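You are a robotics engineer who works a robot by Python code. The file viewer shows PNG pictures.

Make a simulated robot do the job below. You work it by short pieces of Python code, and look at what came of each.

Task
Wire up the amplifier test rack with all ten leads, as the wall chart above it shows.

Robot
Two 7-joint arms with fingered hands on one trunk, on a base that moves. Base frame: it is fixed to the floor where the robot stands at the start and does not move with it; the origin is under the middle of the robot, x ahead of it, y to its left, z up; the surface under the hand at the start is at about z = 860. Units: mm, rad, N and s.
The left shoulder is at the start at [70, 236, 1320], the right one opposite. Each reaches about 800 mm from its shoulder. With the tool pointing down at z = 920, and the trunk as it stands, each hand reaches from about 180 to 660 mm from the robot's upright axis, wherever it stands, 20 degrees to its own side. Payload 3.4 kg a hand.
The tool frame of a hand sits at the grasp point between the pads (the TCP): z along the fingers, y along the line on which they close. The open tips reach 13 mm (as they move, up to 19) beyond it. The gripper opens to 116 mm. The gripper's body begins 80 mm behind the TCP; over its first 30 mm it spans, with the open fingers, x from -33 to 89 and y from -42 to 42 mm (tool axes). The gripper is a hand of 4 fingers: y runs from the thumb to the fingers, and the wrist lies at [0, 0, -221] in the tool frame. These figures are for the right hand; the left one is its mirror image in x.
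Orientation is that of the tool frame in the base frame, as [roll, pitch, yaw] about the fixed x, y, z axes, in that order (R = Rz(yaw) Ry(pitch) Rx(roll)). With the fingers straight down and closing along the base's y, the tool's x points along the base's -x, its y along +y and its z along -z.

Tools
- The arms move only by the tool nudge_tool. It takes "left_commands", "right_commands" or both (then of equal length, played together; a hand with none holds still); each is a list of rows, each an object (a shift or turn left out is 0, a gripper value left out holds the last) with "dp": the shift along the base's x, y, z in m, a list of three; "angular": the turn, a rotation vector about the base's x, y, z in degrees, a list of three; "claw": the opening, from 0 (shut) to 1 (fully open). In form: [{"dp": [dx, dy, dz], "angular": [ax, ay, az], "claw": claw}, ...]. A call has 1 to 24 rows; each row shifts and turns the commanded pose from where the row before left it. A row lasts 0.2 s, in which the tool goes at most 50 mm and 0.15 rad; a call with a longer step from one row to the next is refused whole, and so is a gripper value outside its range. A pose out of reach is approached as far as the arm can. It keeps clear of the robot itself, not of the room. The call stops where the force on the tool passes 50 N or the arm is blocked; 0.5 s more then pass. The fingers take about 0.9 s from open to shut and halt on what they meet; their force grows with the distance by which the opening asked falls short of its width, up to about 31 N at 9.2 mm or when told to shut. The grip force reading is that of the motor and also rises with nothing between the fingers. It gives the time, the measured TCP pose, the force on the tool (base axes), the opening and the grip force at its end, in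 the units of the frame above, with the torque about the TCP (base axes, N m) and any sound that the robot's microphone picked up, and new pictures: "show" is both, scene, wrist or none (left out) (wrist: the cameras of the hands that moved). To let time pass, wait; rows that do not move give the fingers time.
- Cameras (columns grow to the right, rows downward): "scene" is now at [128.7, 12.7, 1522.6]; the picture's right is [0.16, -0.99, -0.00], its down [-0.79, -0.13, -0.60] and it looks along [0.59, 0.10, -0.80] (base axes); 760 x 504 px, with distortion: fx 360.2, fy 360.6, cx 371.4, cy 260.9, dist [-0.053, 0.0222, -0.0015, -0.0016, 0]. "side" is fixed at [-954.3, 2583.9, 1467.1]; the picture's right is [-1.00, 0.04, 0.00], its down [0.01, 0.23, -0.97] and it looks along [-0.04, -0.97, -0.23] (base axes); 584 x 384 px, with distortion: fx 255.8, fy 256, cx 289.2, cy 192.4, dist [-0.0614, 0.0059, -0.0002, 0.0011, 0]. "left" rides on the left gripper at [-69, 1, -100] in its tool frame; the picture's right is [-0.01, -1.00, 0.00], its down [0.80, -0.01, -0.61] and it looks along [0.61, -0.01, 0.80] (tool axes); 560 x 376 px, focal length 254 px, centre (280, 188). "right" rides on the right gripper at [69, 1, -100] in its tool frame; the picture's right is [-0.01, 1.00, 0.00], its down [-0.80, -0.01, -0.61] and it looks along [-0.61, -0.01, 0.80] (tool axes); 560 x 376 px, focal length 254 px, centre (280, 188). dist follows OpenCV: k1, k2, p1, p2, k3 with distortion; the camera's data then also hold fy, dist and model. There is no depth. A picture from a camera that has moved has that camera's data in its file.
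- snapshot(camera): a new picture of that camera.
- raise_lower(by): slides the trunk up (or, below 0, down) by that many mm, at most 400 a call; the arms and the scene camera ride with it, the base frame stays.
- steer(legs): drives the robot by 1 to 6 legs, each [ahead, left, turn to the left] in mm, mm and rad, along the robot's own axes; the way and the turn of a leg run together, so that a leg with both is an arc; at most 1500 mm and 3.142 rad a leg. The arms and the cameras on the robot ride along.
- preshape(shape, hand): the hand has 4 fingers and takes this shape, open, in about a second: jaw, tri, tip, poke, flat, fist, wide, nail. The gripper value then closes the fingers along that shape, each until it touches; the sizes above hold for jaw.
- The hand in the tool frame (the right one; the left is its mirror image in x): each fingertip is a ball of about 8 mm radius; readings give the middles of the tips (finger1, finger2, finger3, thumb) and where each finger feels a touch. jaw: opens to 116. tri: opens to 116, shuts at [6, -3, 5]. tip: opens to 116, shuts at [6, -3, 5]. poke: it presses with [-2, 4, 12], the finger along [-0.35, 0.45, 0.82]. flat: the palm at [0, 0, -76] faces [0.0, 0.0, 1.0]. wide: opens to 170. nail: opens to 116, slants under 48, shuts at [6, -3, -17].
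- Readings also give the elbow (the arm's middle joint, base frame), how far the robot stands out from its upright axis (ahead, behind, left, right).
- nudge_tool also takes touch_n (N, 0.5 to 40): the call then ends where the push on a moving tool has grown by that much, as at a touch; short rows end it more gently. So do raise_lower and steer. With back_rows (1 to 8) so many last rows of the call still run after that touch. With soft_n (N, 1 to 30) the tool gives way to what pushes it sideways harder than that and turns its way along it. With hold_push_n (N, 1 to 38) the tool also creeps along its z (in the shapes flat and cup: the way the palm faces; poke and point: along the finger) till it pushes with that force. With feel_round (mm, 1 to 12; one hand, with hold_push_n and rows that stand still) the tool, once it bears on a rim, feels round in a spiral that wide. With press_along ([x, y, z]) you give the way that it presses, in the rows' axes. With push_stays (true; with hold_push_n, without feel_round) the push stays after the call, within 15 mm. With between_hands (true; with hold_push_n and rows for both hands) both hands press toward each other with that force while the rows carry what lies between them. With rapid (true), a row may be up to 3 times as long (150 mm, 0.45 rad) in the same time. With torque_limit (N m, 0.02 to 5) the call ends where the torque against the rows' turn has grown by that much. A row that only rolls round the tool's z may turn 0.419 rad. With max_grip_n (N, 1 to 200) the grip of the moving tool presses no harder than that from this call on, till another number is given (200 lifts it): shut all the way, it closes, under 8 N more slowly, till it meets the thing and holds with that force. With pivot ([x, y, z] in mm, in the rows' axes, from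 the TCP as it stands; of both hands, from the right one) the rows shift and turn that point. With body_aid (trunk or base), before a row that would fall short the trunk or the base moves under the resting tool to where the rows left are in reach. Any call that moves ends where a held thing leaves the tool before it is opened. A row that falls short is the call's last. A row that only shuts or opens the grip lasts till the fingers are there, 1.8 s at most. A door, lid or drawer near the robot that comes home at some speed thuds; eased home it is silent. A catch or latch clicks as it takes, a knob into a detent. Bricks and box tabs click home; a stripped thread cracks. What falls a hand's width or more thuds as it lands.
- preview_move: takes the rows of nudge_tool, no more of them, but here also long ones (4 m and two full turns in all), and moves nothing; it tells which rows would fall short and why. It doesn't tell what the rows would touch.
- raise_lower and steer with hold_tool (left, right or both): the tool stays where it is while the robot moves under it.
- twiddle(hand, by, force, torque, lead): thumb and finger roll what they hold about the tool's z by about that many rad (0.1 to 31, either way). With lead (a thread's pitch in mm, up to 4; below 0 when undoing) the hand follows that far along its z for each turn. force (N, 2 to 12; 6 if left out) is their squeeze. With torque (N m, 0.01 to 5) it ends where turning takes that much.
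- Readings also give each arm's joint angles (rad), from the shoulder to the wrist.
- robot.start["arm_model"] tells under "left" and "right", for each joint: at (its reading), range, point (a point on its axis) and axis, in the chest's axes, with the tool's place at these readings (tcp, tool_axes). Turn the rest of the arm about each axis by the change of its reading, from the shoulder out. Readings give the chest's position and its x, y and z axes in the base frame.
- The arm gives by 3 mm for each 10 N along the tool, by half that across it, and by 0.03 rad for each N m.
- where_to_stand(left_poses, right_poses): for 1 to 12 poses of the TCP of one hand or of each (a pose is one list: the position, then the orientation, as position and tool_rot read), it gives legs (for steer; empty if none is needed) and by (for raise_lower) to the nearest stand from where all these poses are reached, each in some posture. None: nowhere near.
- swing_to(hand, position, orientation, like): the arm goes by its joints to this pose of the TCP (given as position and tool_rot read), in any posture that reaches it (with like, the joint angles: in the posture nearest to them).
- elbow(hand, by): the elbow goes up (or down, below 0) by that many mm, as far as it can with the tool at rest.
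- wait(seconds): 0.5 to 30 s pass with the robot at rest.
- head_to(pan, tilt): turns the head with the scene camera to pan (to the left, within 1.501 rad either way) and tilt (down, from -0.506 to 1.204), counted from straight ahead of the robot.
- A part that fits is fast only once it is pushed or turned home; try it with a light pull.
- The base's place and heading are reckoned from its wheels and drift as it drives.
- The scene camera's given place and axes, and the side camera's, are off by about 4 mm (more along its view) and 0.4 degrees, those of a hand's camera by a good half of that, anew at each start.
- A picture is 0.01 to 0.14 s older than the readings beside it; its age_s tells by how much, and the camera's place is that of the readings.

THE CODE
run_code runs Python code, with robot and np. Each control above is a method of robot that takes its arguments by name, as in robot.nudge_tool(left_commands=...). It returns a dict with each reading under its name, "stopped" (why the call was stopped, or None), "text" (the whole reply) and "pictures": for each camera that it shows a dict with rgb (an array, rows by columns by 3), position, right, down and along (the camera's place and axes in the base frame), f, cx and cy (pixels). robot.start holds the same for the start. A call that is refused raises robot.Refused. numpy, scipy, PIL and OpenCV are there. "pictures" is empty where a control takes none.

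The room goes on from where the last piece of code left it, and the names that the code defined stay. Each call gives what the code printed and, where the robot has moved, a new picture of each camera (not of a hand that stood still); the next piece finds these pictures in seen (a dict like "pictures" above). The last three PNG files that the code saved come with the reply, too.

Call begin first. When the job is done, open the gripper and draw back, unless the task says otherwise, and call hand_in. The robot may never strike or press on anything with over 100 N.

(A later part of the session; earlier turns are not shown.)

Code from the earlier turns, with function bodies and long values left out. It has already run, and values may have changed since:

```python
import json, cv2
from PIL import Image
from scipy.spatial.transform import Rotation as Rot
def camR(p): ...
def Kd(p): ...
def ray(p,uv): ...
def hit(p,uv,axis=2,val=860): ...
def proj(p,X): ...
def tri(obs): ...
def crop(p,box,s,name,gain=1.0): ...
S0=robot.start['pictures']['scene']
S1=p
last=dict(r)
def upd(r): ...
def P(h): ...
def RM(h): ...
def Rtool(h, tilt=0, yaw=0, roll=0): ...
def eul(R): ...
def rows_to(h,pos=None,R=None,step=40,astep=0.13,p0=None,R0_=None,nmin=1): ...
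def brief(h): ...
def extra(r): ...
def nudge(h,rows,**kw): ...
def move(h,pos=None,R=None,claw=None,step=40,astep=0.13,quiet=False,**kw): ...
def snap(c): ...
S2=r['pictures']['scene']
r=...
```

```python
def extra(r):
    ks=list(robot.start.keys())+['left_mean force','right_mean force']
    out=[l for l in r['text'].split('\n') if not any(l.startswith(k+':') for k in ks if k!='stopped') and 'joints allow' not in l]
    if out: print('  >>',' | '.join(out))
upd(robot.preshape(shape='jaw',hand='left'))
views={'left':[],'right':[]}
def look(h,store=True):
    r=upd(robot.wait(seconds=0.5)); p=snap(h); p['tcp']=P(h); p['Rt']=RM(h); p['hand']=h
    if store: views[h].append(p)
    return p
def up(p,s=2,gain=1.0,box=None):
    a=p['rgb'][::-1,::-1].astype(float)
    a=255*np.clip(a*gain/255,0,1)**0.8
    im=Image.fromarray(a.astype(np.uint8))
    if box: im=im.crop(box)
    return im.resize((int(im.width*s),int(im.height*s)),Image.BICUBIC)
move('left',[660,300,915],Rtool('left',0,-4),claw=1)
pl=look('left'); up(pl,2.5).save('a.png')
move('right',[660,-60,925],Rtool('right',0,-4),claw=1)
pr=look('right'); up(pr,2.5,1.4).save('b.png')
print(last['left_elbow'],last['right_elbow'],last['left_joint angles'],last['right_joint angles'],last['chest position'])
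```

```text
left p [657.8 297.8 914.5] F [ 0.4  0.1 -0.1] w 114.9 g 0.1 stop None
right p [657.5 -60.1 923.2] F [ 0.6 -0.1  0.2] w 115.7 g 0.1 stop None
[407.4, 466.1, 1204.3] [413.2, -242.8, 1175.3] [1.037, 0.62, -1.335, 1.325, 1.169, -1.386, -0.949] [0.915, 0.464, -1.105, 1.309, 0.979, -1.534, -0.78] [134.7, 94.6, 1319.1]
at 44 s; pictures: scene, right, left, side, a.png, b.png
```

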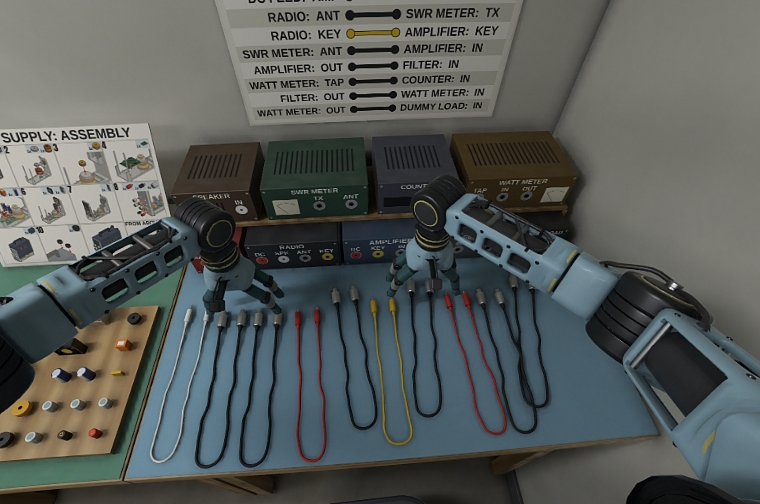

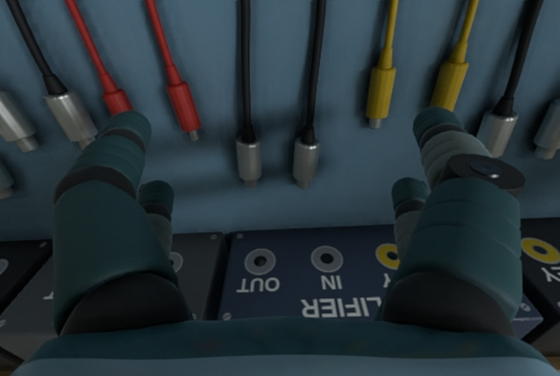

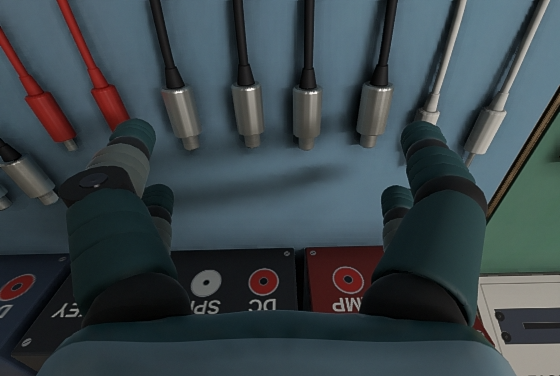

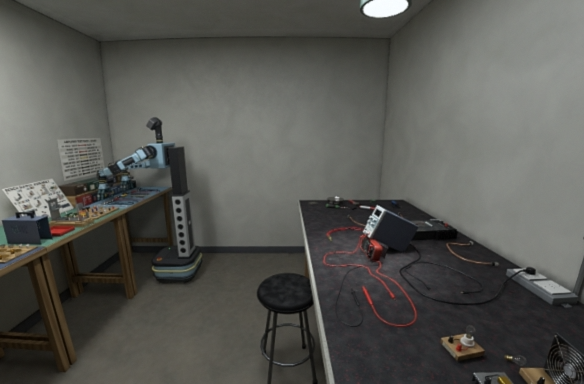

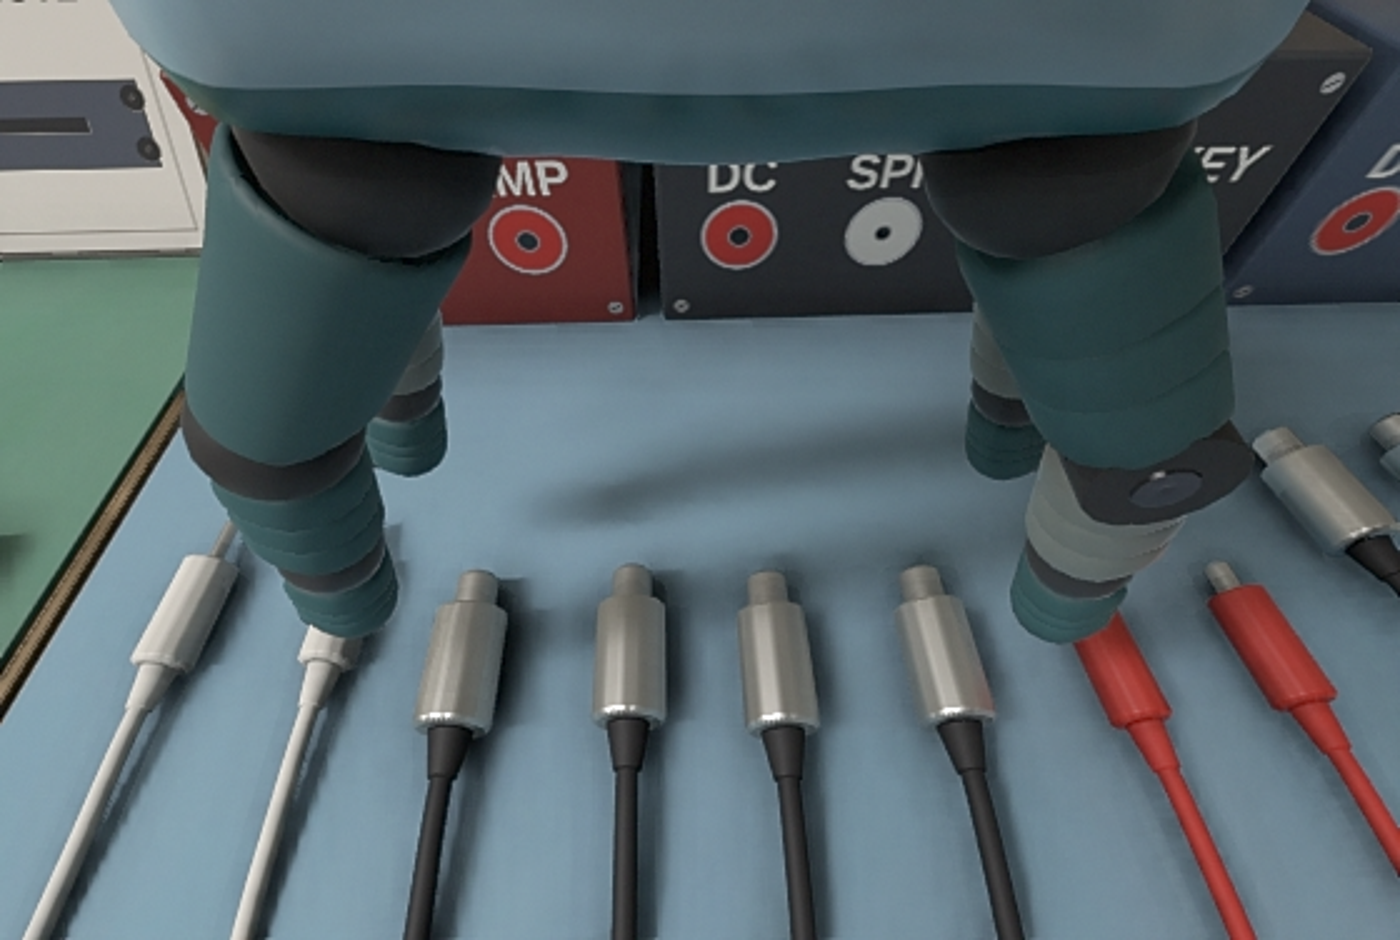

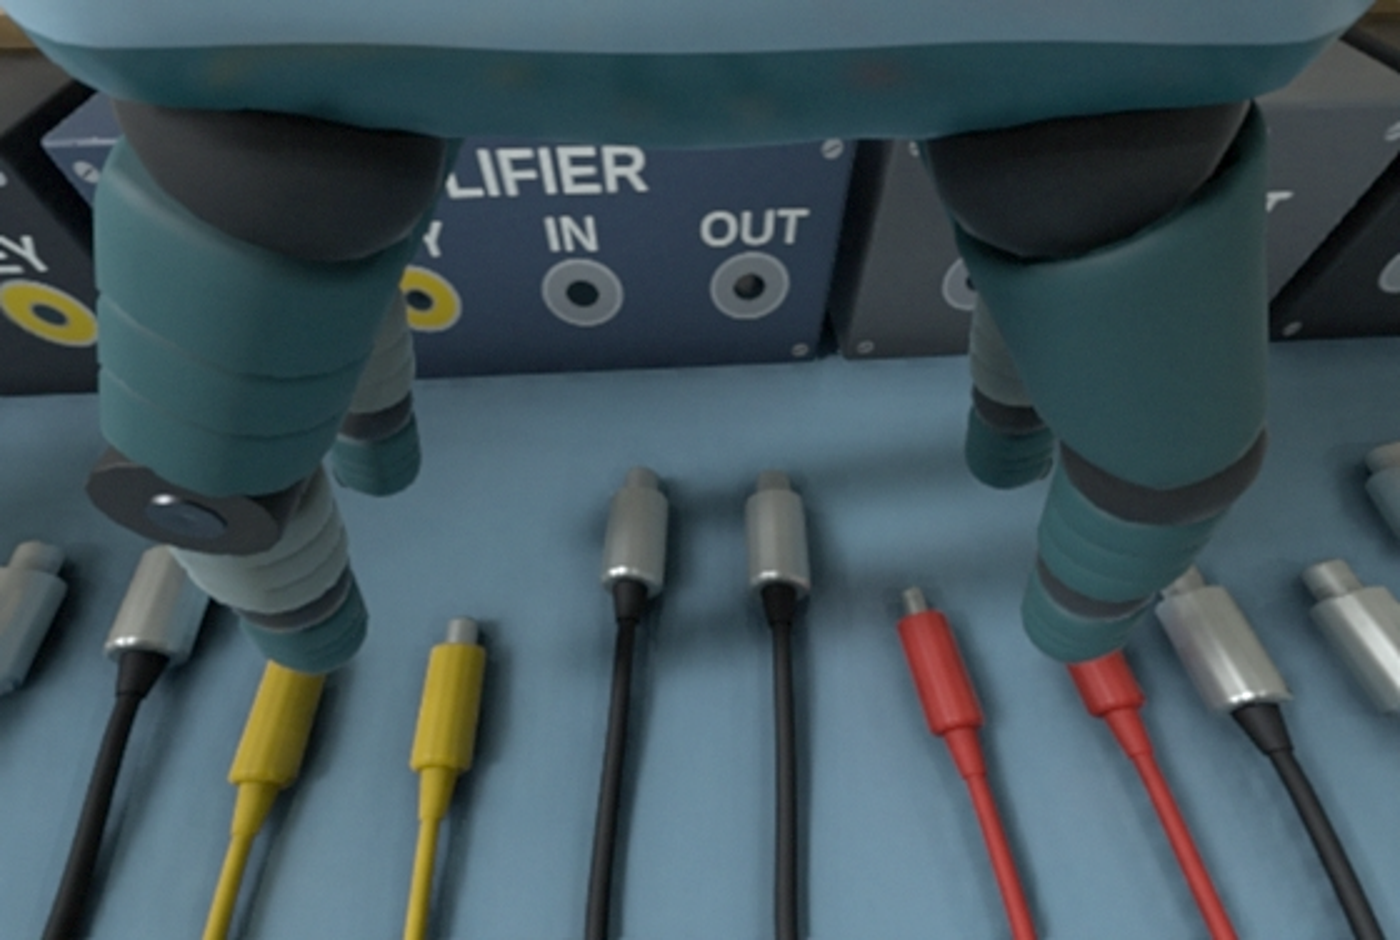

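```python
def U(u,v,s=2.5): return (559-((u+.5)/s-.5),375-((v+.5)/s-.5))
for q,pts in((pl,[(450,324),(635,320),(665,319),(965,312),(1240,303)]),(pr,[(20,396),(420,378),(815,361),(940,357),(1390,337)])):
    for a in pts: print(hit(q,U(*a)))
# park the right hand aside, survey with the left
move('right',[620,-200,1000],Rtool('right',10,-3),quiet=True)
for pos,t,yw in [([690,380,925],10,-3),([690,300,925],10,-3),([685,220,925],10,-3),([680,140,925],10,-3),([675,60,925],10,-3),([670,0,935],10,-3),
              ([720,0,1020],10,-3),([725,110,1020],10,-3),([730,200,1020],10,-3),([735,290,1020],10,-3),([700,360,1000],25,-15),([660,280,960],25,10),([690,200,980],0,-20),([650,300,1000],10,-3)]:
    move('left',pos,Rtool('left',t,yw),quiet=True); look('left')
brief('left')
ims=[np.array(up(p,0.7)) for p in views['left'][1:13]]
Image.fromarray(np.vstack([np.hstack(ims[i:i+4]) for i in (0,4,8)])).save('a.png')
```

```text
[779.98 384.23 860.  ]
[777.75 316.02 860.  ]
[777.59 304.89 860.  ]
[774.21 192.61 860.  ]
[772.55  87.16 860.  ]
[768.81 172.76 860.  ]
[765.69  31.79 860.  ]
[ 762.06 -113.88  860.  ]
[ 760.13 -161.1   860.  ]
[ 756.06 -337.58  860.  ]
  >> left hand out of reach, approached as far as the arm can: row 3 (row 3: the arm would meet the robot's body; short by 30.0 mm and 0.0 rad)
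left p [ 648.   300.6 1001.5] F [ 0.1 -0.1  0.2] w 114.9 g 0.0 stop None
at 73 s; pictures: scene, right, left, side, a.png
```

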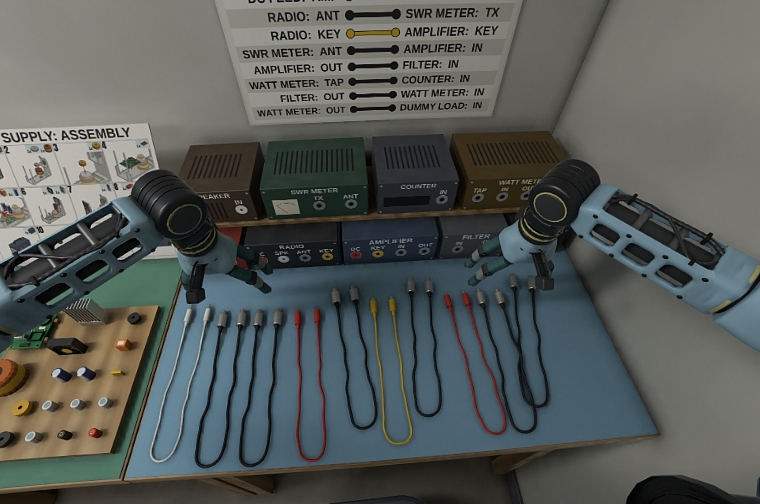

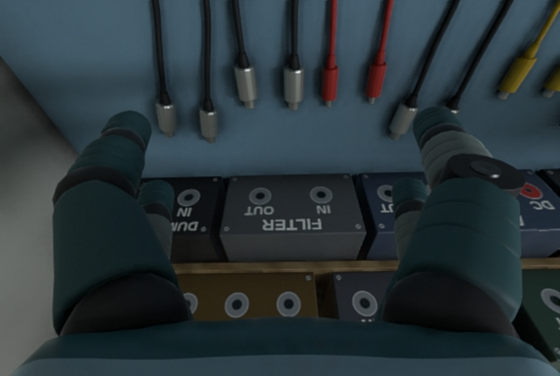

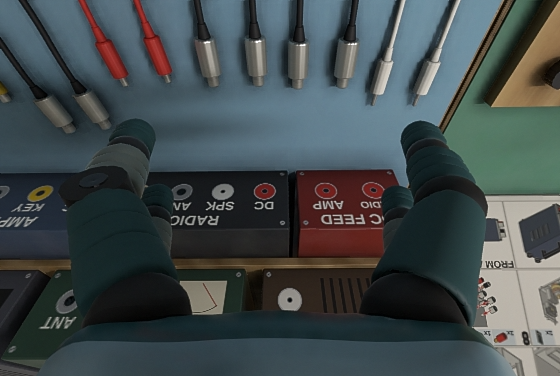

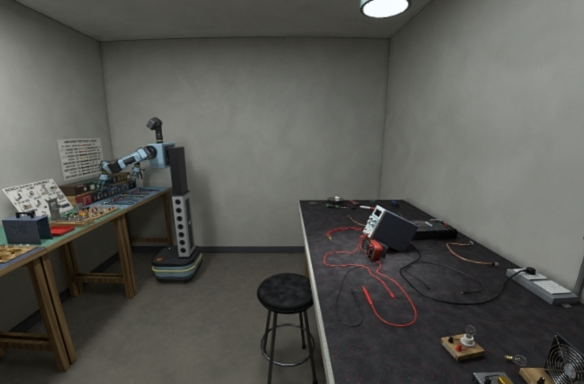

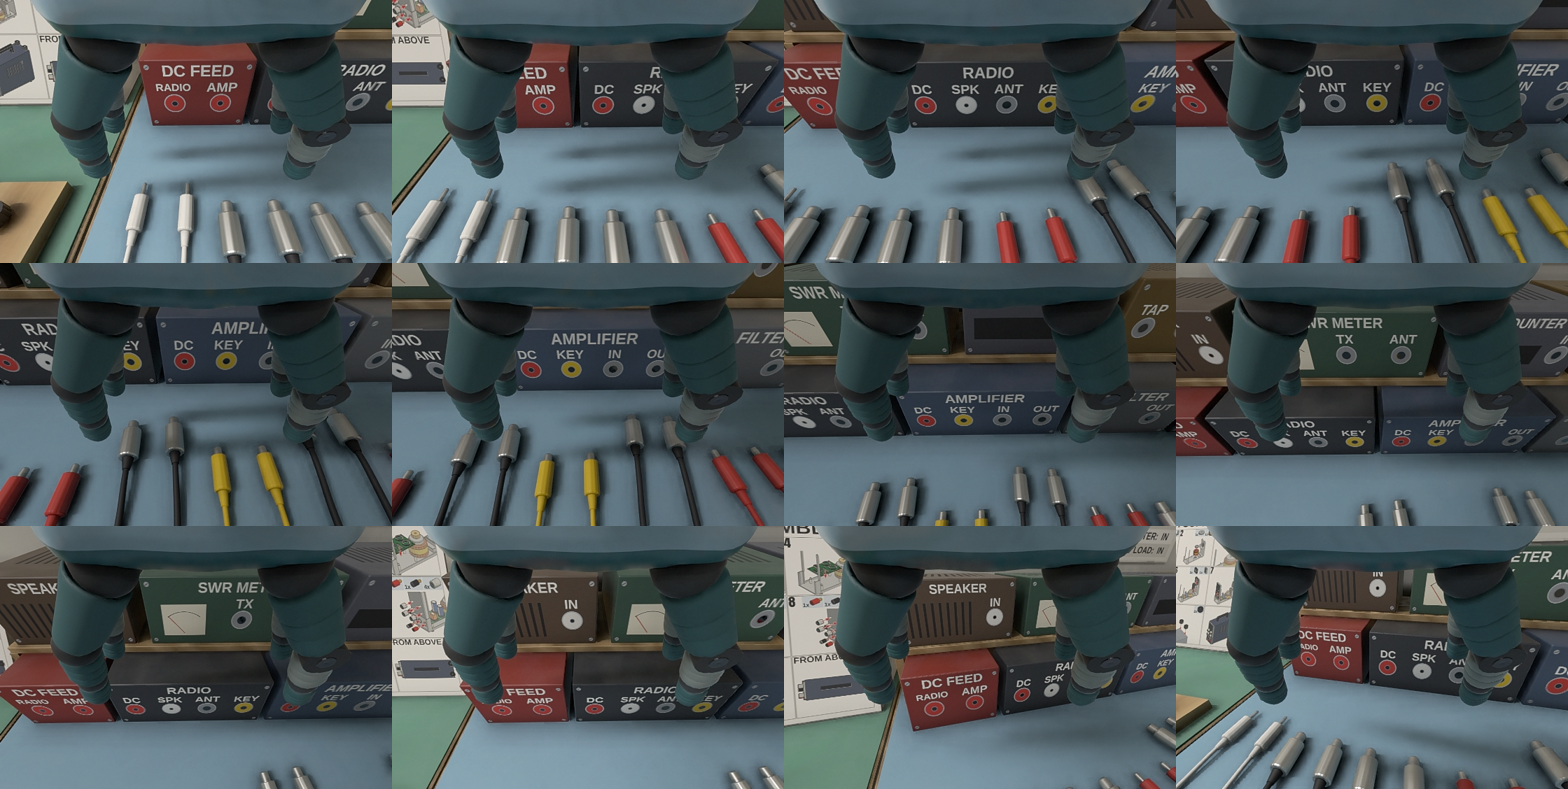

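```python
print(last['right_elbow'],last['right_joint angles'])
move('left',[600,380,1020],Rtool('left',10,-3),quiet=True)
for pos,t,yw in [([690,-200,935],10,-3),([680,-120,930],10,-3),([680,-40,930],10,-3),([680,40,930],10,-3),([685,120,930],10,-3),
              ([730,130,1020],10,-3),([725,40,1020],10,-3),([720,-90,1020],10,-3),([720,-200,1020],10,-3),([700,-200,1000],20,-20),([690,-200,950],10,-22),([680,-100,980],25,12),([690,0,980],0,-20)]:
    move('right',pos,Rtool('right',t,yw),quiet=True); look('right'); print(pos,last['right_elbow'])
brief('right')
ims=[np.array(up(p,0.7,1.4)) for p in views['right'][1:13]]
Image.fromarray(np.vstack([np.hstack(ims[i:i+4]) for i in (0,4,8)])).save('a.png')
```

```text
[325.9, -367.7, 1220.6] [0.789, 1.04, -0.929, 1.836, 1.084, -1.473, -0.855]
[690, -200, 935] [368.3, -314.7, 1190.3]
[680, -120, 930] [386.4, -286.4, 1175.1]
[680, -40, 930] [410.4, -236.0, 1168.3]
[680, 40, 930] [426.1, -176.4, 1165.3]
[685, 120, 930] [433.5, -101.8, 1181.5]
[730, 130, 1020] [454.3, -63.3, 1242.4]
[725, 40, 1020] [457.1, -157.3, 1213.1]
[720, -90, 1020] [420.1, -253.4, 1200.6]
[720, -200, 1020] [394.8, -306.1, 1218.0]
[700, -200, 1000] [360.5, -327.5, 1197.2]
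[690, -200, 950] [372.8, -306.3, 1183.4]
[680, -100, 980] [355.7, -323.7, 1182.8]
[690, 0, 980] [442.5, -177.0, 1186.3]
right p [691.9   0.5 980.3] F [ 0.2 -0.6 -0.5] w 115.7 g 0.1 stop None
at 99 s; pictures: scene, right, left, side, a.png
```

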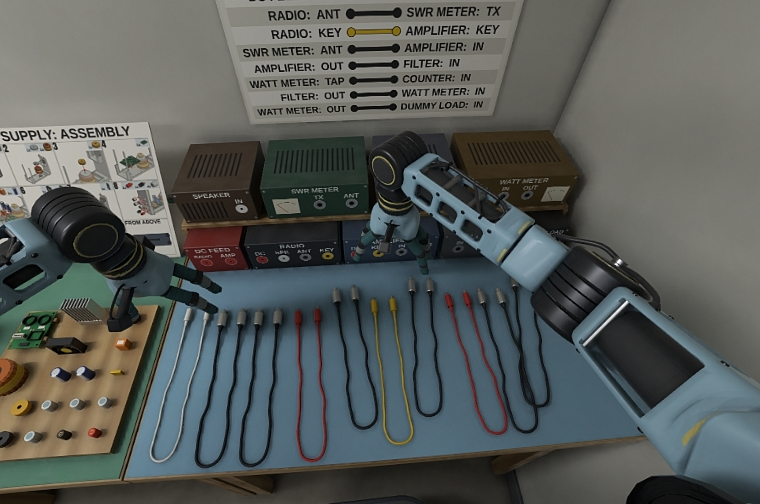

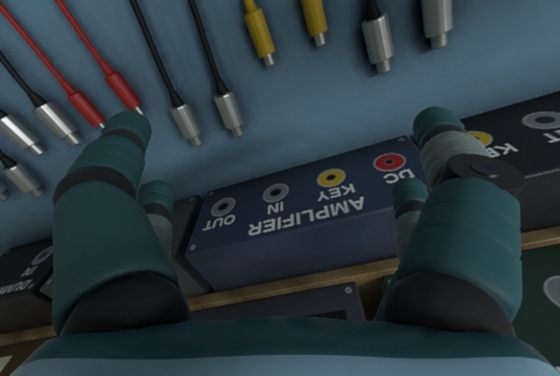

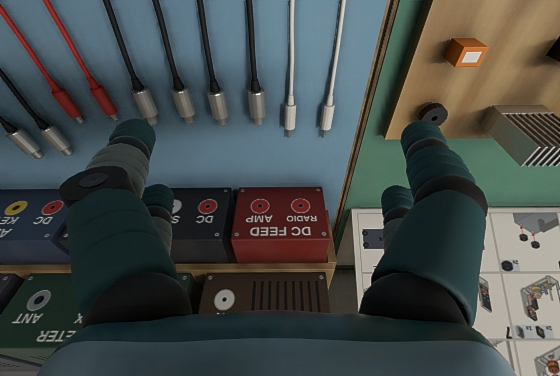

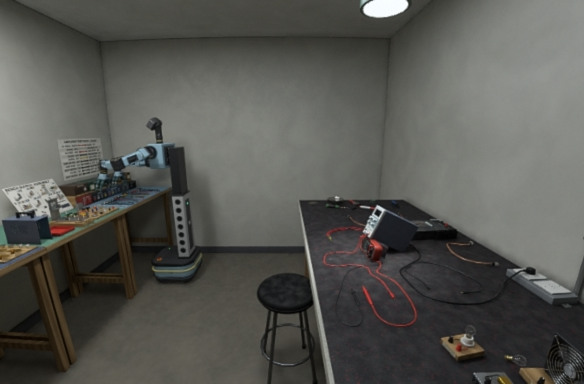

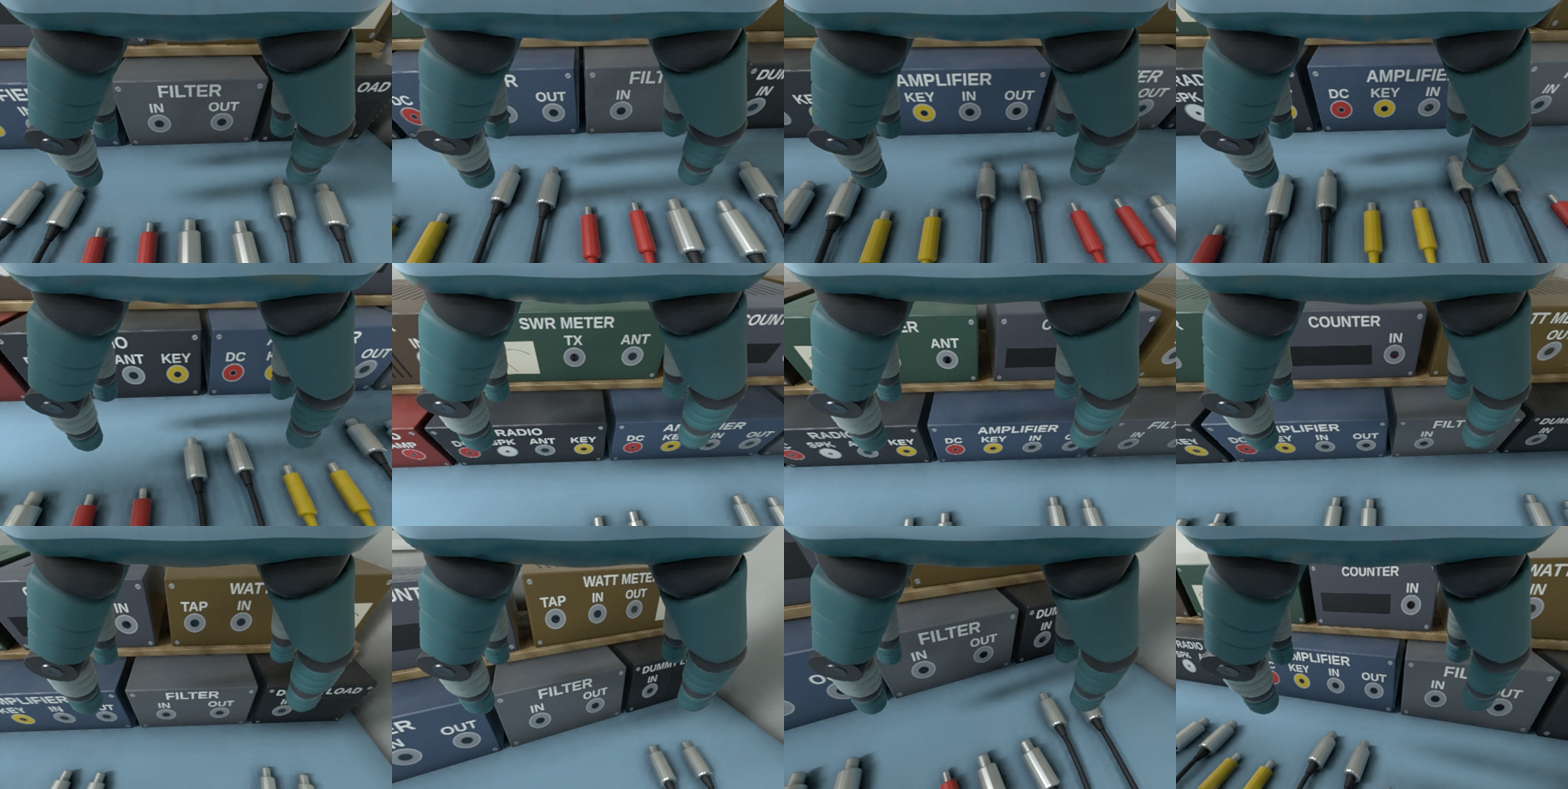

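```python
from scipy import ndimage as ndi, optimize as opt
px={'FEED_RADIO':(206,263),'FEED_AMP':(230,261),'RADIO_DC':(262,260),'RADIO_SPK':(284,258),'RADIO_ANT':(305,257),'RADIO_KEY':(327,256),'AMP_DC':(355,255),'AMP_KEY':(378,253),'AMP_IN':(401,252),'AMP_OUT':(424,251),'FIL_IN':(458,249),'FIL_OUT':(488,247),'DUMMY_IN':(521,246),
'SPK_IN':(242,210),'SWR_TX':(319,205),'SWR_ANT':(351,204),'CNT_IN':(442,199),'WATT_TAP':(478,197),'WATT_IN':(503,196),'WATT_OUT':(527,195)}
YAW=-1.8
def axes(yaw): 
    a=np.radians(yaw); return np.array([np.cos(a),np.sin(a),0]),np.array([-np.sin(a),np.cos(a),0]),np.array([0,0,1.])
EX,EY,EZ=axes(YAW)
def hitp(p,uv,X0,n):
    v=ray(p,uv);o=np.array(p['position'],float);return o+v*((X0-o)@n)/(v@n)
SK={k:hitp(S2,uv,np.array([767 if uv[1]>230 else 828,0,0.]),EX) for k,uv in px.items()}
def projn(p,X):
    c=(X-np.array(p['position']))@camR(p)
    if 'dist' in p: return proj(p,X.reshape(-1,3)).reshape(X.shape[:-1]+(2,))
    return np.stack([p['f']*c[...,0]/c[...,2]+p['cx'],p['f']*c[...,1]/c[...,2]+p['cy']],-1)
def rect(p,X0,eu,ev,hu,hv,s):
    us=np.arange(-hu*s,hu*s+1)/s;vs=np.arange(-hv*s,hv*s+1)/s
    G=X0+us[None,:,None]*eu+vs[:,None,None]*ev
    uv=projn(p,G).astype(np.float32)
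    return cv2.remap(p['rgb'],uv[...,0],uv[...,1],cv2.INTER_CUBIC)
TH=np.linspace(0,2*np.pi,48,endpoint=False)
def findring(p,X0,search=9,rs=(10.5,11,11.5,12,12.5)):
    s=4;H=26
    uv=projn(p,X0)
    if not(12<uv[0]<548 and 12<uv[1]<364): return None
    im=rect(p,X0,-EY,-EZ,H,H,s).astype(np.float32); g=ndi.gaussian_filter(np.log(im.mean(2)+15),1.5)
    gy,gx=np.gradient(g)
    def sc(cx,cy,r):
        xs=cx[...,None]+r*s*np.cos(TH);ys=cy[...,None]+r*s*np.sin(TH)
        return -(ndi.map_coordinates(gx,[ys,xs],order=1)*np.cos(TH)+ndi.map_coordinates(gy,[ys,xs],order=1)*np.sin(TH))
    cy,cx=np.mgrid[-search*s:search*s+1:2,-search*s:search*s+1:2]+H*s
    best=None
    for r in rs:
        v=np.clip(sc(cx.astype(float),cy.astype(float),r),-0.05,0.06).mean(-1);i=np.unravel_index(v.argmax(),v.shape)
        if best is None or v[i]>best[0]: best=(v[i],cx[i],cy[i],r)
    res=opt.minimize(lambda q:-sc(np.array([q[0]]),np.array([q[1]]),q[2]/s).mean(),[best[1],best[2],best[3]*s],method='Nelder-Mead',options={'initial_simplex':np.array([best[1],best[2],best[3]*s])+np.vstack([np.zeros(3),np.eye(3)])})
    q=res.x;v=sc(np.array([q[0]]),np.array([q[1]]),q[2]/s)[0]
    X=X0-EY*(q[0]/s-H)-EZ*(q[1]/s-H)
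    return dict(X=X,uv=projn(p,X),r=q[2]/s,score=v.mean(),cover=(v>0.3*np.median(v)).mean(),lo=np.percentile(v,10))
OBS=[]
for h in views:
    for i,p in enumerate(views[h]):
        for k,X in SK.items():
            f=findring(p,X)
            if f and f['score']>0.03 and f['lo']>0.015: OBS.append((h,i,k,f))
print(len(OBS))
for k in SK:
    o=[f for h,i,kk,f in OBS if kk==k]
    if o: print(k,SK[k],len(o),np.mean([f['X'] for f in o],0),np.std([f['X'] for f in o],0),np.round(np.median([f['r'] for f in o]),2))
```

```text
127
FEED_RADIO [779.65 402.44 898.51] 6 [779.56 399.55 895.62] [0.03 0.97 1.42] 12.79
FEED_AMP [777.96 348.65 901.08] 11 [777.87 345.81 895.29] [0.05 1.62 1.47] 12.76
RADIO_DC [775.76 278.76 898.67] 10 [775.76 278.73 897.85] [0.18 5.76 6.31] 12.75
RADIO_SPK [774.22 229.61 901.59] 11 [774.24 230.5  895.23] [0.09 2.72 2.3 ] 12.65
RADIO_ANT [772.76 183.35 901.19] 10 [772.78 183.94 897.08] [0.18 5.7  5.66] 12.68
RADIO_KEY [771.23 134.75 900.61] 6 [771.17 132.76 895.83] [0.05 1.67 2.71] 12.66
AMP_DC [769.28  72.59 898.89] 10 [769.18  69.42 895.33] [0.08 2.6  2.6 ] 12.7
AMP_KEY [767.66  21.14 901.62] 11 [767.65  20.63 895.13] [0.08 2.65 2.67] 12.66
AMP_IN [766.04 -30.6  900.83] 8 [765.98 -32.36 893.63] [0.07 2.33 2.86] 13.36
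AMP_OUT [764.4  -82.83 900.02] 9 [764.27 -86.77 892.85] [0.1  3.11 3.01] 13.36
FIL_IN [ 761.95 -160.74  900.67] 7 [ 761.88 -162.78  891.8 ] [0.08 2.44 2.15] 13.34
FIL_OUT [ 759.76 -230.22  902.08] 3 [ 759.72 -231.61  893.86] [0.07 2.15 2.77] 13.26
DUMMY_IN [ 757.28 -309.2   899.29] 3 [ 757.   -318.26  890.87] [0.06 1.78 1.23] 13.56
SPK_IN [837.54 303.65 994.19] 4 [837.48 301.78 994.31] [0.03 1.02 0.84] 12.72
SWR_TX [832.43 140.9  997.51] 3 [832.34 138.24 993.1 ] [0.04 1.32 1.02] 12.7
SWR_ANT [830.3   73.27 995.99] 4 [830.23  70.84 992.73] [0.04 1.31 1.34] 13.08
CNT_IN [ 824.15 -122.39  998.43] 4 [ 824.07 -125.04  993.12] [0.04 1.22 0.86] 13.34
WATT_TAP [ 821.67 -201.42  999.72] 3 [ 821.58 -204.3   993.01] [0.03 1.04 0.68] 13.31
WATT_IN [ 819.91 -257.34  999.55] 2 [ 819.81 -260.65  992.77] [0.05 1.47 0.13] 13.37
WATT_OUT [ 818.2  -311.72  999.55] 2 [ 818.03 -317.27  993.3 ] [0.07 2.38 0.5 ] 13.36
at 99 s; pictures: none, as the robot has not moved
```

```python
names=list(SK); CAL={'left':np.zeros(6),'right':np.zeros(6)}
def corr(p,c=None):
    if 'hand' not in p: return p
    c=CAL[p['hand']] if c is None else c
    R=camR(p);q=dict(p); q.pop('hand')
    q['position']=np.array(p['position'])+R@c[:3]
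    R2=R@Rot.from_rotvec(np.radians(c[3:6])).as_matrix()
    q['right'],q['down'],q['along']=R2.T
    return q
def BA():
    global SK
    x0=np.concatenate([CAL['left'],CAL['right']]+[SK[k] for k in names])
    vs=sorted(set((h,i) for h,i,k,f in OBS))
    def res(x):
        c={'left':x[:6],'right':x[6:12]};S=x[12:].reshape(-1,3)
        cp={v:corr(views[v[0]][v[1]],c[v[0]]) for v in vs}
        out=[projn(cp[(h,i)],S[names.index(k)])-f['uv'] for h,i,k,f in OBS]
        return np.concatenate(out+[x[0:3]/2.5*.5,x[3:6]/.25*.5,x[6:9]/2.5*.5,x[9:12]/.25*.5])
    s=opt.least_squares(res,x0,loss='soft_l1',f_scale=0.7)
    CAL['left'],CAL['right']=s.x[:6],s.x[6:12]
    SK={k:s.x[12+3*i:15+3*i] for i,k in enumerate(names)}
    r=s.fun[:2*len(OBS)].reshape(-1,2); print('med res',np.median(np.abs(r),0),'n>2',(np.abs(r).max(1)>2).sum()); return r
r_=BA()
OBS=[]
for h in views:
    for i,p in enumerate(views[h]):
        cp=corr(p)
        for k,X in SK.items():
            f=findring(cp,X,search=3,rs=(12.5,13,13.5))
            if f and f['score']>0.03 and f['lo']>0.015 and 12<f['r']<14.2: OBS.append((h,i,k,f))
r_=BA(); print(CAL)
for k in names: print(k,SK[k],round(SK[k]@EX,1),round(SK[k]@EY,1),sum(o[2]==k for o in OBS))
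for v in sorted(set((h,i) for h,i,k,f in OBS)):
    m=[j for j,o in enumerate(OBS) if (o[0],o[1])==v]; print(v,len(m),r_[m].mean(0),r_[m].std(0))
```

```text
med res [0.43 0.29] n>2 3
med res [0.41 0.28] n>2 1
{'left': array([ 1.94,  3.17, -4.78,  0.29, -0.02,  0.19]), 'right': array([ 0.05,  4.56,  3.11, -0.15,  0.11,  0.28])}
FEED_RADIO [779.64 403.02 897.96] 766.6 427.3 6
FEED_AMP [778.48 348.87 897.62] 767.1 373.2 12
RADIO_DC [776.37 279.08 897.33] 767.2 303.3 9
RADIO_SPK [774.61 231.17 897.81] 767.0 255.4 13
RADIO_ANT [773.23 183.44 897.58] 767.1 207.6 10
RADIO_KEY [771.27 133.49 897.96] 766.7 157.6 9
AMP_DC [770.28  69.52 896.95] 767.7 93.7 14
AMP_KEY [768.6   19.71 897.01] 767.6 43.8 16
AMP_IN [767.11 -32.49 897.04] 767.8 -8.4 11
AMP_OUT [765.24 -86.13 897.7 ] 767.6 -62.0 11
FIL_IN [ 763.34 -162.97  897.31] 768.1 -138.9 10
FIL_OUT [ 760.91 -232.66  897.38] 767.8 -208.6 6
DUMMY_IN [ 759.08 -315.85  896.91] 768.6 -291.9 4
SPK_IN [837.81 303.75 997.41] 827.9 329.9 4
SWR_TX [834.49 139.02 995.79] 829.7 165.2 3
SWR_ANT [829.75  71.3  997.07] 827.1 97.3 4
CNT_IN [ 824.36 -125.33  997.31] 827.9 -99.4 4
WATT_TAP [ 822.55 -205.1   996.89] 828.6 -179.2 3
WATT_IN [ 824.17 -261.28  995.36] 832.0 -235.3 2
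WATT_OUT [ 817.65 -312.91  997.6 ] 827.1 -287.1 2
('left', 0) 4 [-1.92 -0.68] [0.24 0.14]
('left', 1) 3 [-0.2  -0.06] [0.09 0.07]
('left', 2) 3 [0.41 1.11] [0.37 0.12]
('left', 3) 5 [-0.48  0.87] [0.36 0.12]
('left', 4) 4 [-0.47  0.14] [0.35 0.16]
('left', 5) 3 [-0.77 -0.31] [0.11 0.23]
('left', 6) 4 [0.71 1.07] [0.22 0.36]
('left', 7) 8 [-0.47  0.01] [0.51 0.23]
('left', 8) 11 [ 0.64 -0.05] [0.35 0.37]
('left', 9) 9 [-0.44  0.01] [0.27 0.13]
('left', 10) 9 [ 0.49 -0.08] [0.26 0.13]
('left', 11) 7 [-0.01  0.08] [0.15 0.19]
('left', 12) 5 [-0.05 -1.2 ] [0.27 0.18]
('left', 13) 6 [ 0.35 -0.71] [0.24 0.2 ]
('left', 14) 4 [0.63 0.59] [0.21 0.14]
('right', 0) 2 [ 0.71 -0.33] [0.05 0.23]
('right', 1) 2 [-0.4  -0.05] [0.   0.18]
('right', 2) 2 [-0.24 -0.66] [0.22 0.01]
('right', 3) 3 [-0.03 -0.08] [0.13 0.32]
('right', 4) 3 [0.05 0.01] [0.14 0.06]
('right', 5) 3 [-0.55  1.25] [0.12 0.1 ]
('right', 6) 9 [-0.17 -0.17] [0.59 0.19]
('right', 7) 7 [0.32 0.68] [0.25 0.17]
('right', 8) 8 [-0.21  0.14] [0.36 0.17]
('right', 9) 9 [ 0.46 -0.12] [0.47 0.19]
('right', 10) 7 [-0.66 -0.02] [0.23 0.19]
('right', 11) 3 [-0.06  0.22] [0.27 0.16]
('right', 12) 6 [ 0.32 -0.65] [0.21 0.22]
('right', 13) 4 [0.21 0.08] [0.06 0.19]
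at 99 s; pictures: none, as the robot has not moved
```

```python
YAW=-1.72; EX,EY,EZ=axes(YAW)
lo=[k for k in names if SK[k][2]<950]; hi=[k for k in names if k not in lo]
aL=np.mean([SK[k]@EX for k in lo]); print([round(SK[k]@EX,1) for k in names],aL)
aU=np.median([SK[k]@EX for k in hi]); print(aU)
def W(a,b,z): return a*EX+b*EY+z*EZ
def AB(X): return np.array([X@EX,X@EY,X[2]])
from PIL import ImageDraw
def grid(im,s,u0,v0,du,dv,step=10,gain=1.0):
    a=255*np.clip(im.astype(float)*gain/255,0,1)**0.8
    I=Image.fromarray(a.astype(np.uint8));d=ImageDraw.Draw(I,'RGBA');H,Wd=im.shape[:2]
    for val in np.arange(np.ceil(min(u0,u0+du*Wd/s)/step)*step,max(u0,u0+du*Wd/s),step):
        x=(val-u0)*du*s; d.line([x,0,x,H],fill=(255,255,0,55)); d.text((x+2,2),'%d'%val,fill=(255,255,0,255))
    for val in np.arange(np.ceil(min(v0,v0+dv*H/s)/step)*step,max(v0,v0+dv*H/s),step):
        y=(val-v0)*dv*s; d.line([0,y,Wd,y],fill=(255,255,0,55)); d.text((2,y+1),'%d'%val,fill=(255,255,0,255))
    return I
def topview(p,a,b,z,ha,hb,s=5,step=10,gain=None):
    if gain is None: gain=1.4 if p.get('hand')=='right' else 1.1
    return grid(rect(corr(p),W(a,b,z),-EY,-EX,hb,ha,s),s,b+hb,a+ha,-1,-1,step,gain)
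def frontview(p,a,b,z,hb,hz,s=5,step=10,gain=None):
    if gain is None: gain=1.4 if p.get('hand')=='right' else 1.1
    return grid(rect(corr(p),W(a,b,z),-EY,-EZ,hb,hz,s),s,b+hb,z+hz,-1,-1,step,gain)
def hcat(ims):
    I=Image.new('RGB',(sum(i.width for i in ims),max(i.height for i in ims)));x=0
    for i in ims: I.paste(i,(x,0));x+=i.width
    return I
def vcat(ims):
    I=Image.new('RGB',(max(i.width for i in ims),sum(i.height for i in ims)));y=0
    for i in ims: I.paste(i,(0,y));y+=i.height
    return I
hcat([frontview(views['left'][1],aL,400,895,60,45,5),frontview(views['right'][3],aL,-10,895,70,45,5)]).save('a.png')
topview(pl,625,300,868,50,150,5).save('b.png')
for h in('left','right'):
    p=views[h][2]; T=np.array(last[h+'_fingertips'])@p['Rt'].T+p['tcp']
    print(h,projn(corr(p),T),projn(p,T), (corr(p)['position']-p['tcp'])@p['Rt'])
```

```text
[np.float64(767.2), np.float64(767.7), np.float64(767.6), np.float64(767.3), np.float64(767.4), np.float64(766.9), np.float64(767.8), np.float64(767.7), np.float64(767.7), np.float64(767.5), np.float64(767.9), np.float64(767.6), np.float64(768.2), np.float64(828.3), np.float64(829.9), np.float64(827.2), np.float64(827.7), np.float64(828.3), np.float64(831.6), np.float64(826.7)] 767.5767305667366
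828.3144962783068
left [[136.89 129.98]
 [160.06 193.26]
 [398.21 195.77]
 [423.04 131.64]] [[135.06 132.73]
 [159.32 197.63]
 [405.77 200.98]
 [433.66 135.44]] [ -69.01    0.83 -104.94]
right [[428.22 117.98]
 [403.22 187.74]
 [155.86 192.  ]
 [128.32 123.99]] [[425.17 131.26]
 [401.1  197.38]
 [159.29 200.33]
 [133.52 135.72]] [  63.78    0.64 -101.9 ]
at 99 s; pictures: a.png, b.png
```

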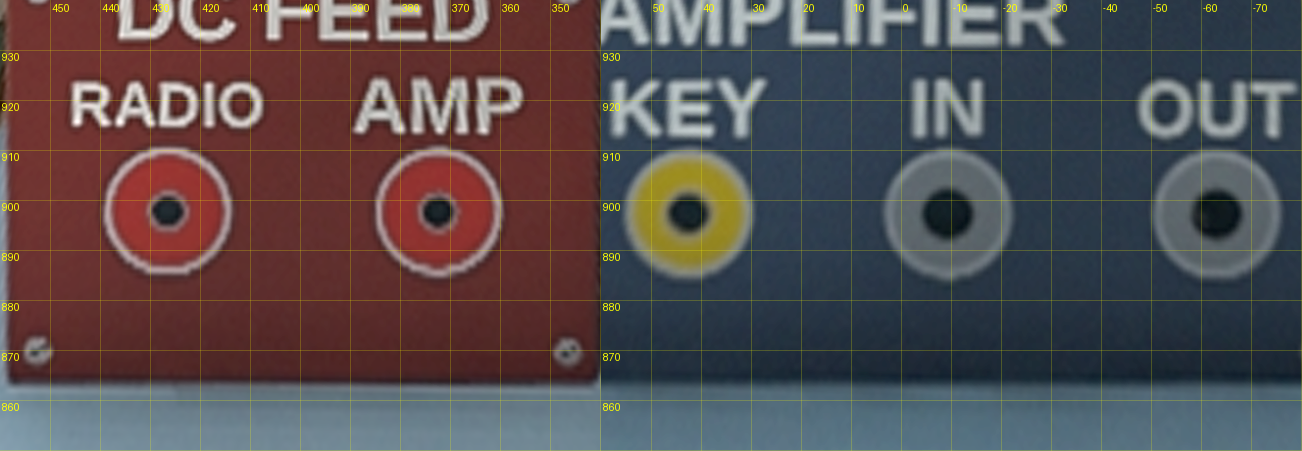

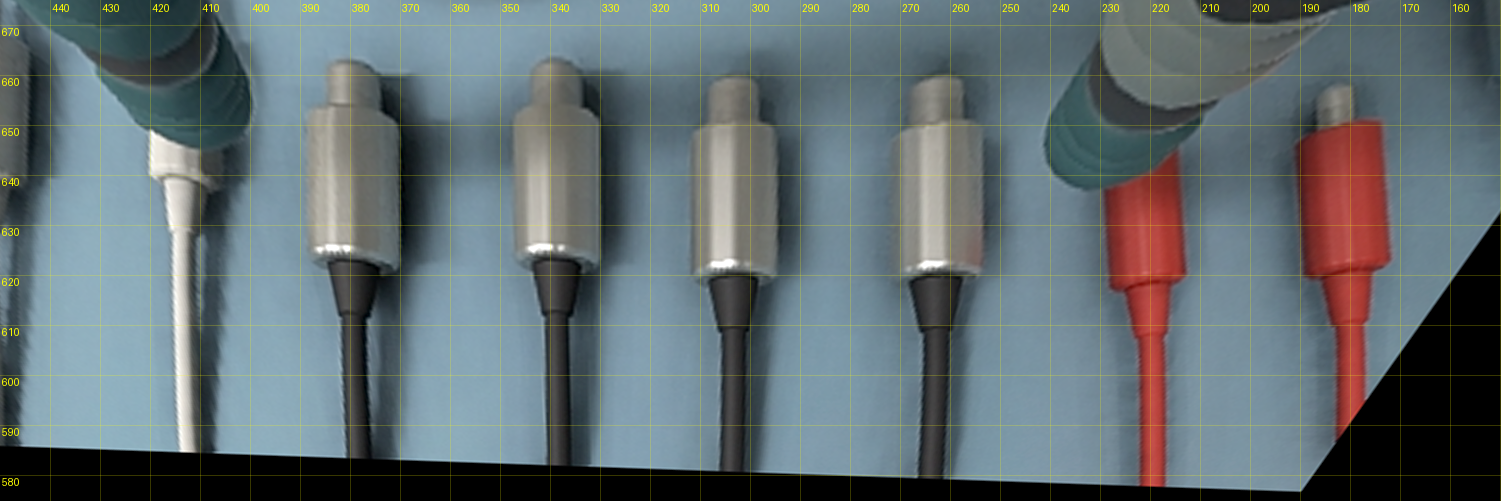

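```python
for k in lo: SK[k]=W(aL,SK[k]@EY,897.4)
aU=828.0
for k in hi:
    pts=[hitp(corr(views[h][i]),f['uv'],W(aU,0,0),EX) for h,i,kk,f in OBS if kk==k]
    SK[k]=np.mean(pts,0); print(k,AB(SK[k]),np.std(pts,0))
def corner(obs):
    A=[];b=[]
    for p,uv in obs:
        v=ray(p,uv);n=np.array([-v[1],v[0]]);n/=np.linalg.norm(n);A.append(n);b.append(n@p['position'][:2])
    return np.linalg.lstsq(np.array(A),np.array(b),rcond=None)[0]
side=robot.start['pictures']['side']
print('corner',corner([(S1,(590,0)),(S1,(546,270)),(side,(101,45)),(side,(108,150))]))
print('floor line',[hit(side,uv,2,0) for uv in [(225,253),(290,253)]])
move('right',[640,-130,1010],Rtool('right',10,-3),quiet=True)
move('left',[640,330,960],Rtool('left',0,YAW),quiet=True)
ims=[]
for c in [0.6,0.4,0.2,0.1]:
    nudge('left',[{'claw':c}]); p=look('left',False); print(c,last['left_width'],last['left_fingertips'])
    Rt=p['Rt']
    ims.append(grid(rect(corr(p),p['tcp']+Rt@np.array([-19,0,-25.]),Rt[:,1],Rt[:,2],80,45,4),4,-80,-70,1,1,gain=1.3))
vcat([hcat(ims[:2]),hcat(ims[2:])]).save('a.png')
```

```text
SPK_IN [828.   328.74 997.74] [0.01 0.35 0.66]
SWR_TX [828.   164.08 996.97] [0.01 0.49 0.13]
SWR_ANT [828.   95.9 996.6] [0.02 0.51 0.27]
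CNT_IN [ 828.   -100.74  997.11] [0.02 0.52 0.49]
WATT_TAP [ 828.   -180.17  997.05] [0.02 0.54 0.25]
WATT_IN [ 828.   -234.98  997.14] [0.02 0.74 0.23]
WATT_OUT [ 828.   -289.37  996.92] [0.01 0.37 0.15]
corner [1071.11 -483.09]
floor line [array([-250.04, -391.49,    0.  ]), array([-1070.46,  -369.55,    -0.  ])]
0.6 68.1 [[-18.9, 41.2, 5.1], [18.9, 43.1, 6.0], [19.4, -41.5, 5.3], [-19.4, -42.7, 4.3]]
0.4 45.9 [[-19.3, 30.5, 5.0], [19.2, 30.5, 4.8], [19.0, -30.6, 5.2], [-18.8, -31.6, 5.1]]
0.2 23.3 [[-19.3, 19.8, 3.4], [18.9, 20.0, 4.5], [19.0, -19.6, 4.3], [-19.2, -19.1, 5.2]]
0.1 11.3 [[-18.1, 13.1, 4.7], [18.7, 14.3, 5.3], [19.2, -13.9, 5.0], [-18.8, -14.1, 4.3]]
at 109 s; pictures: scene, right, left, side, a.png
```

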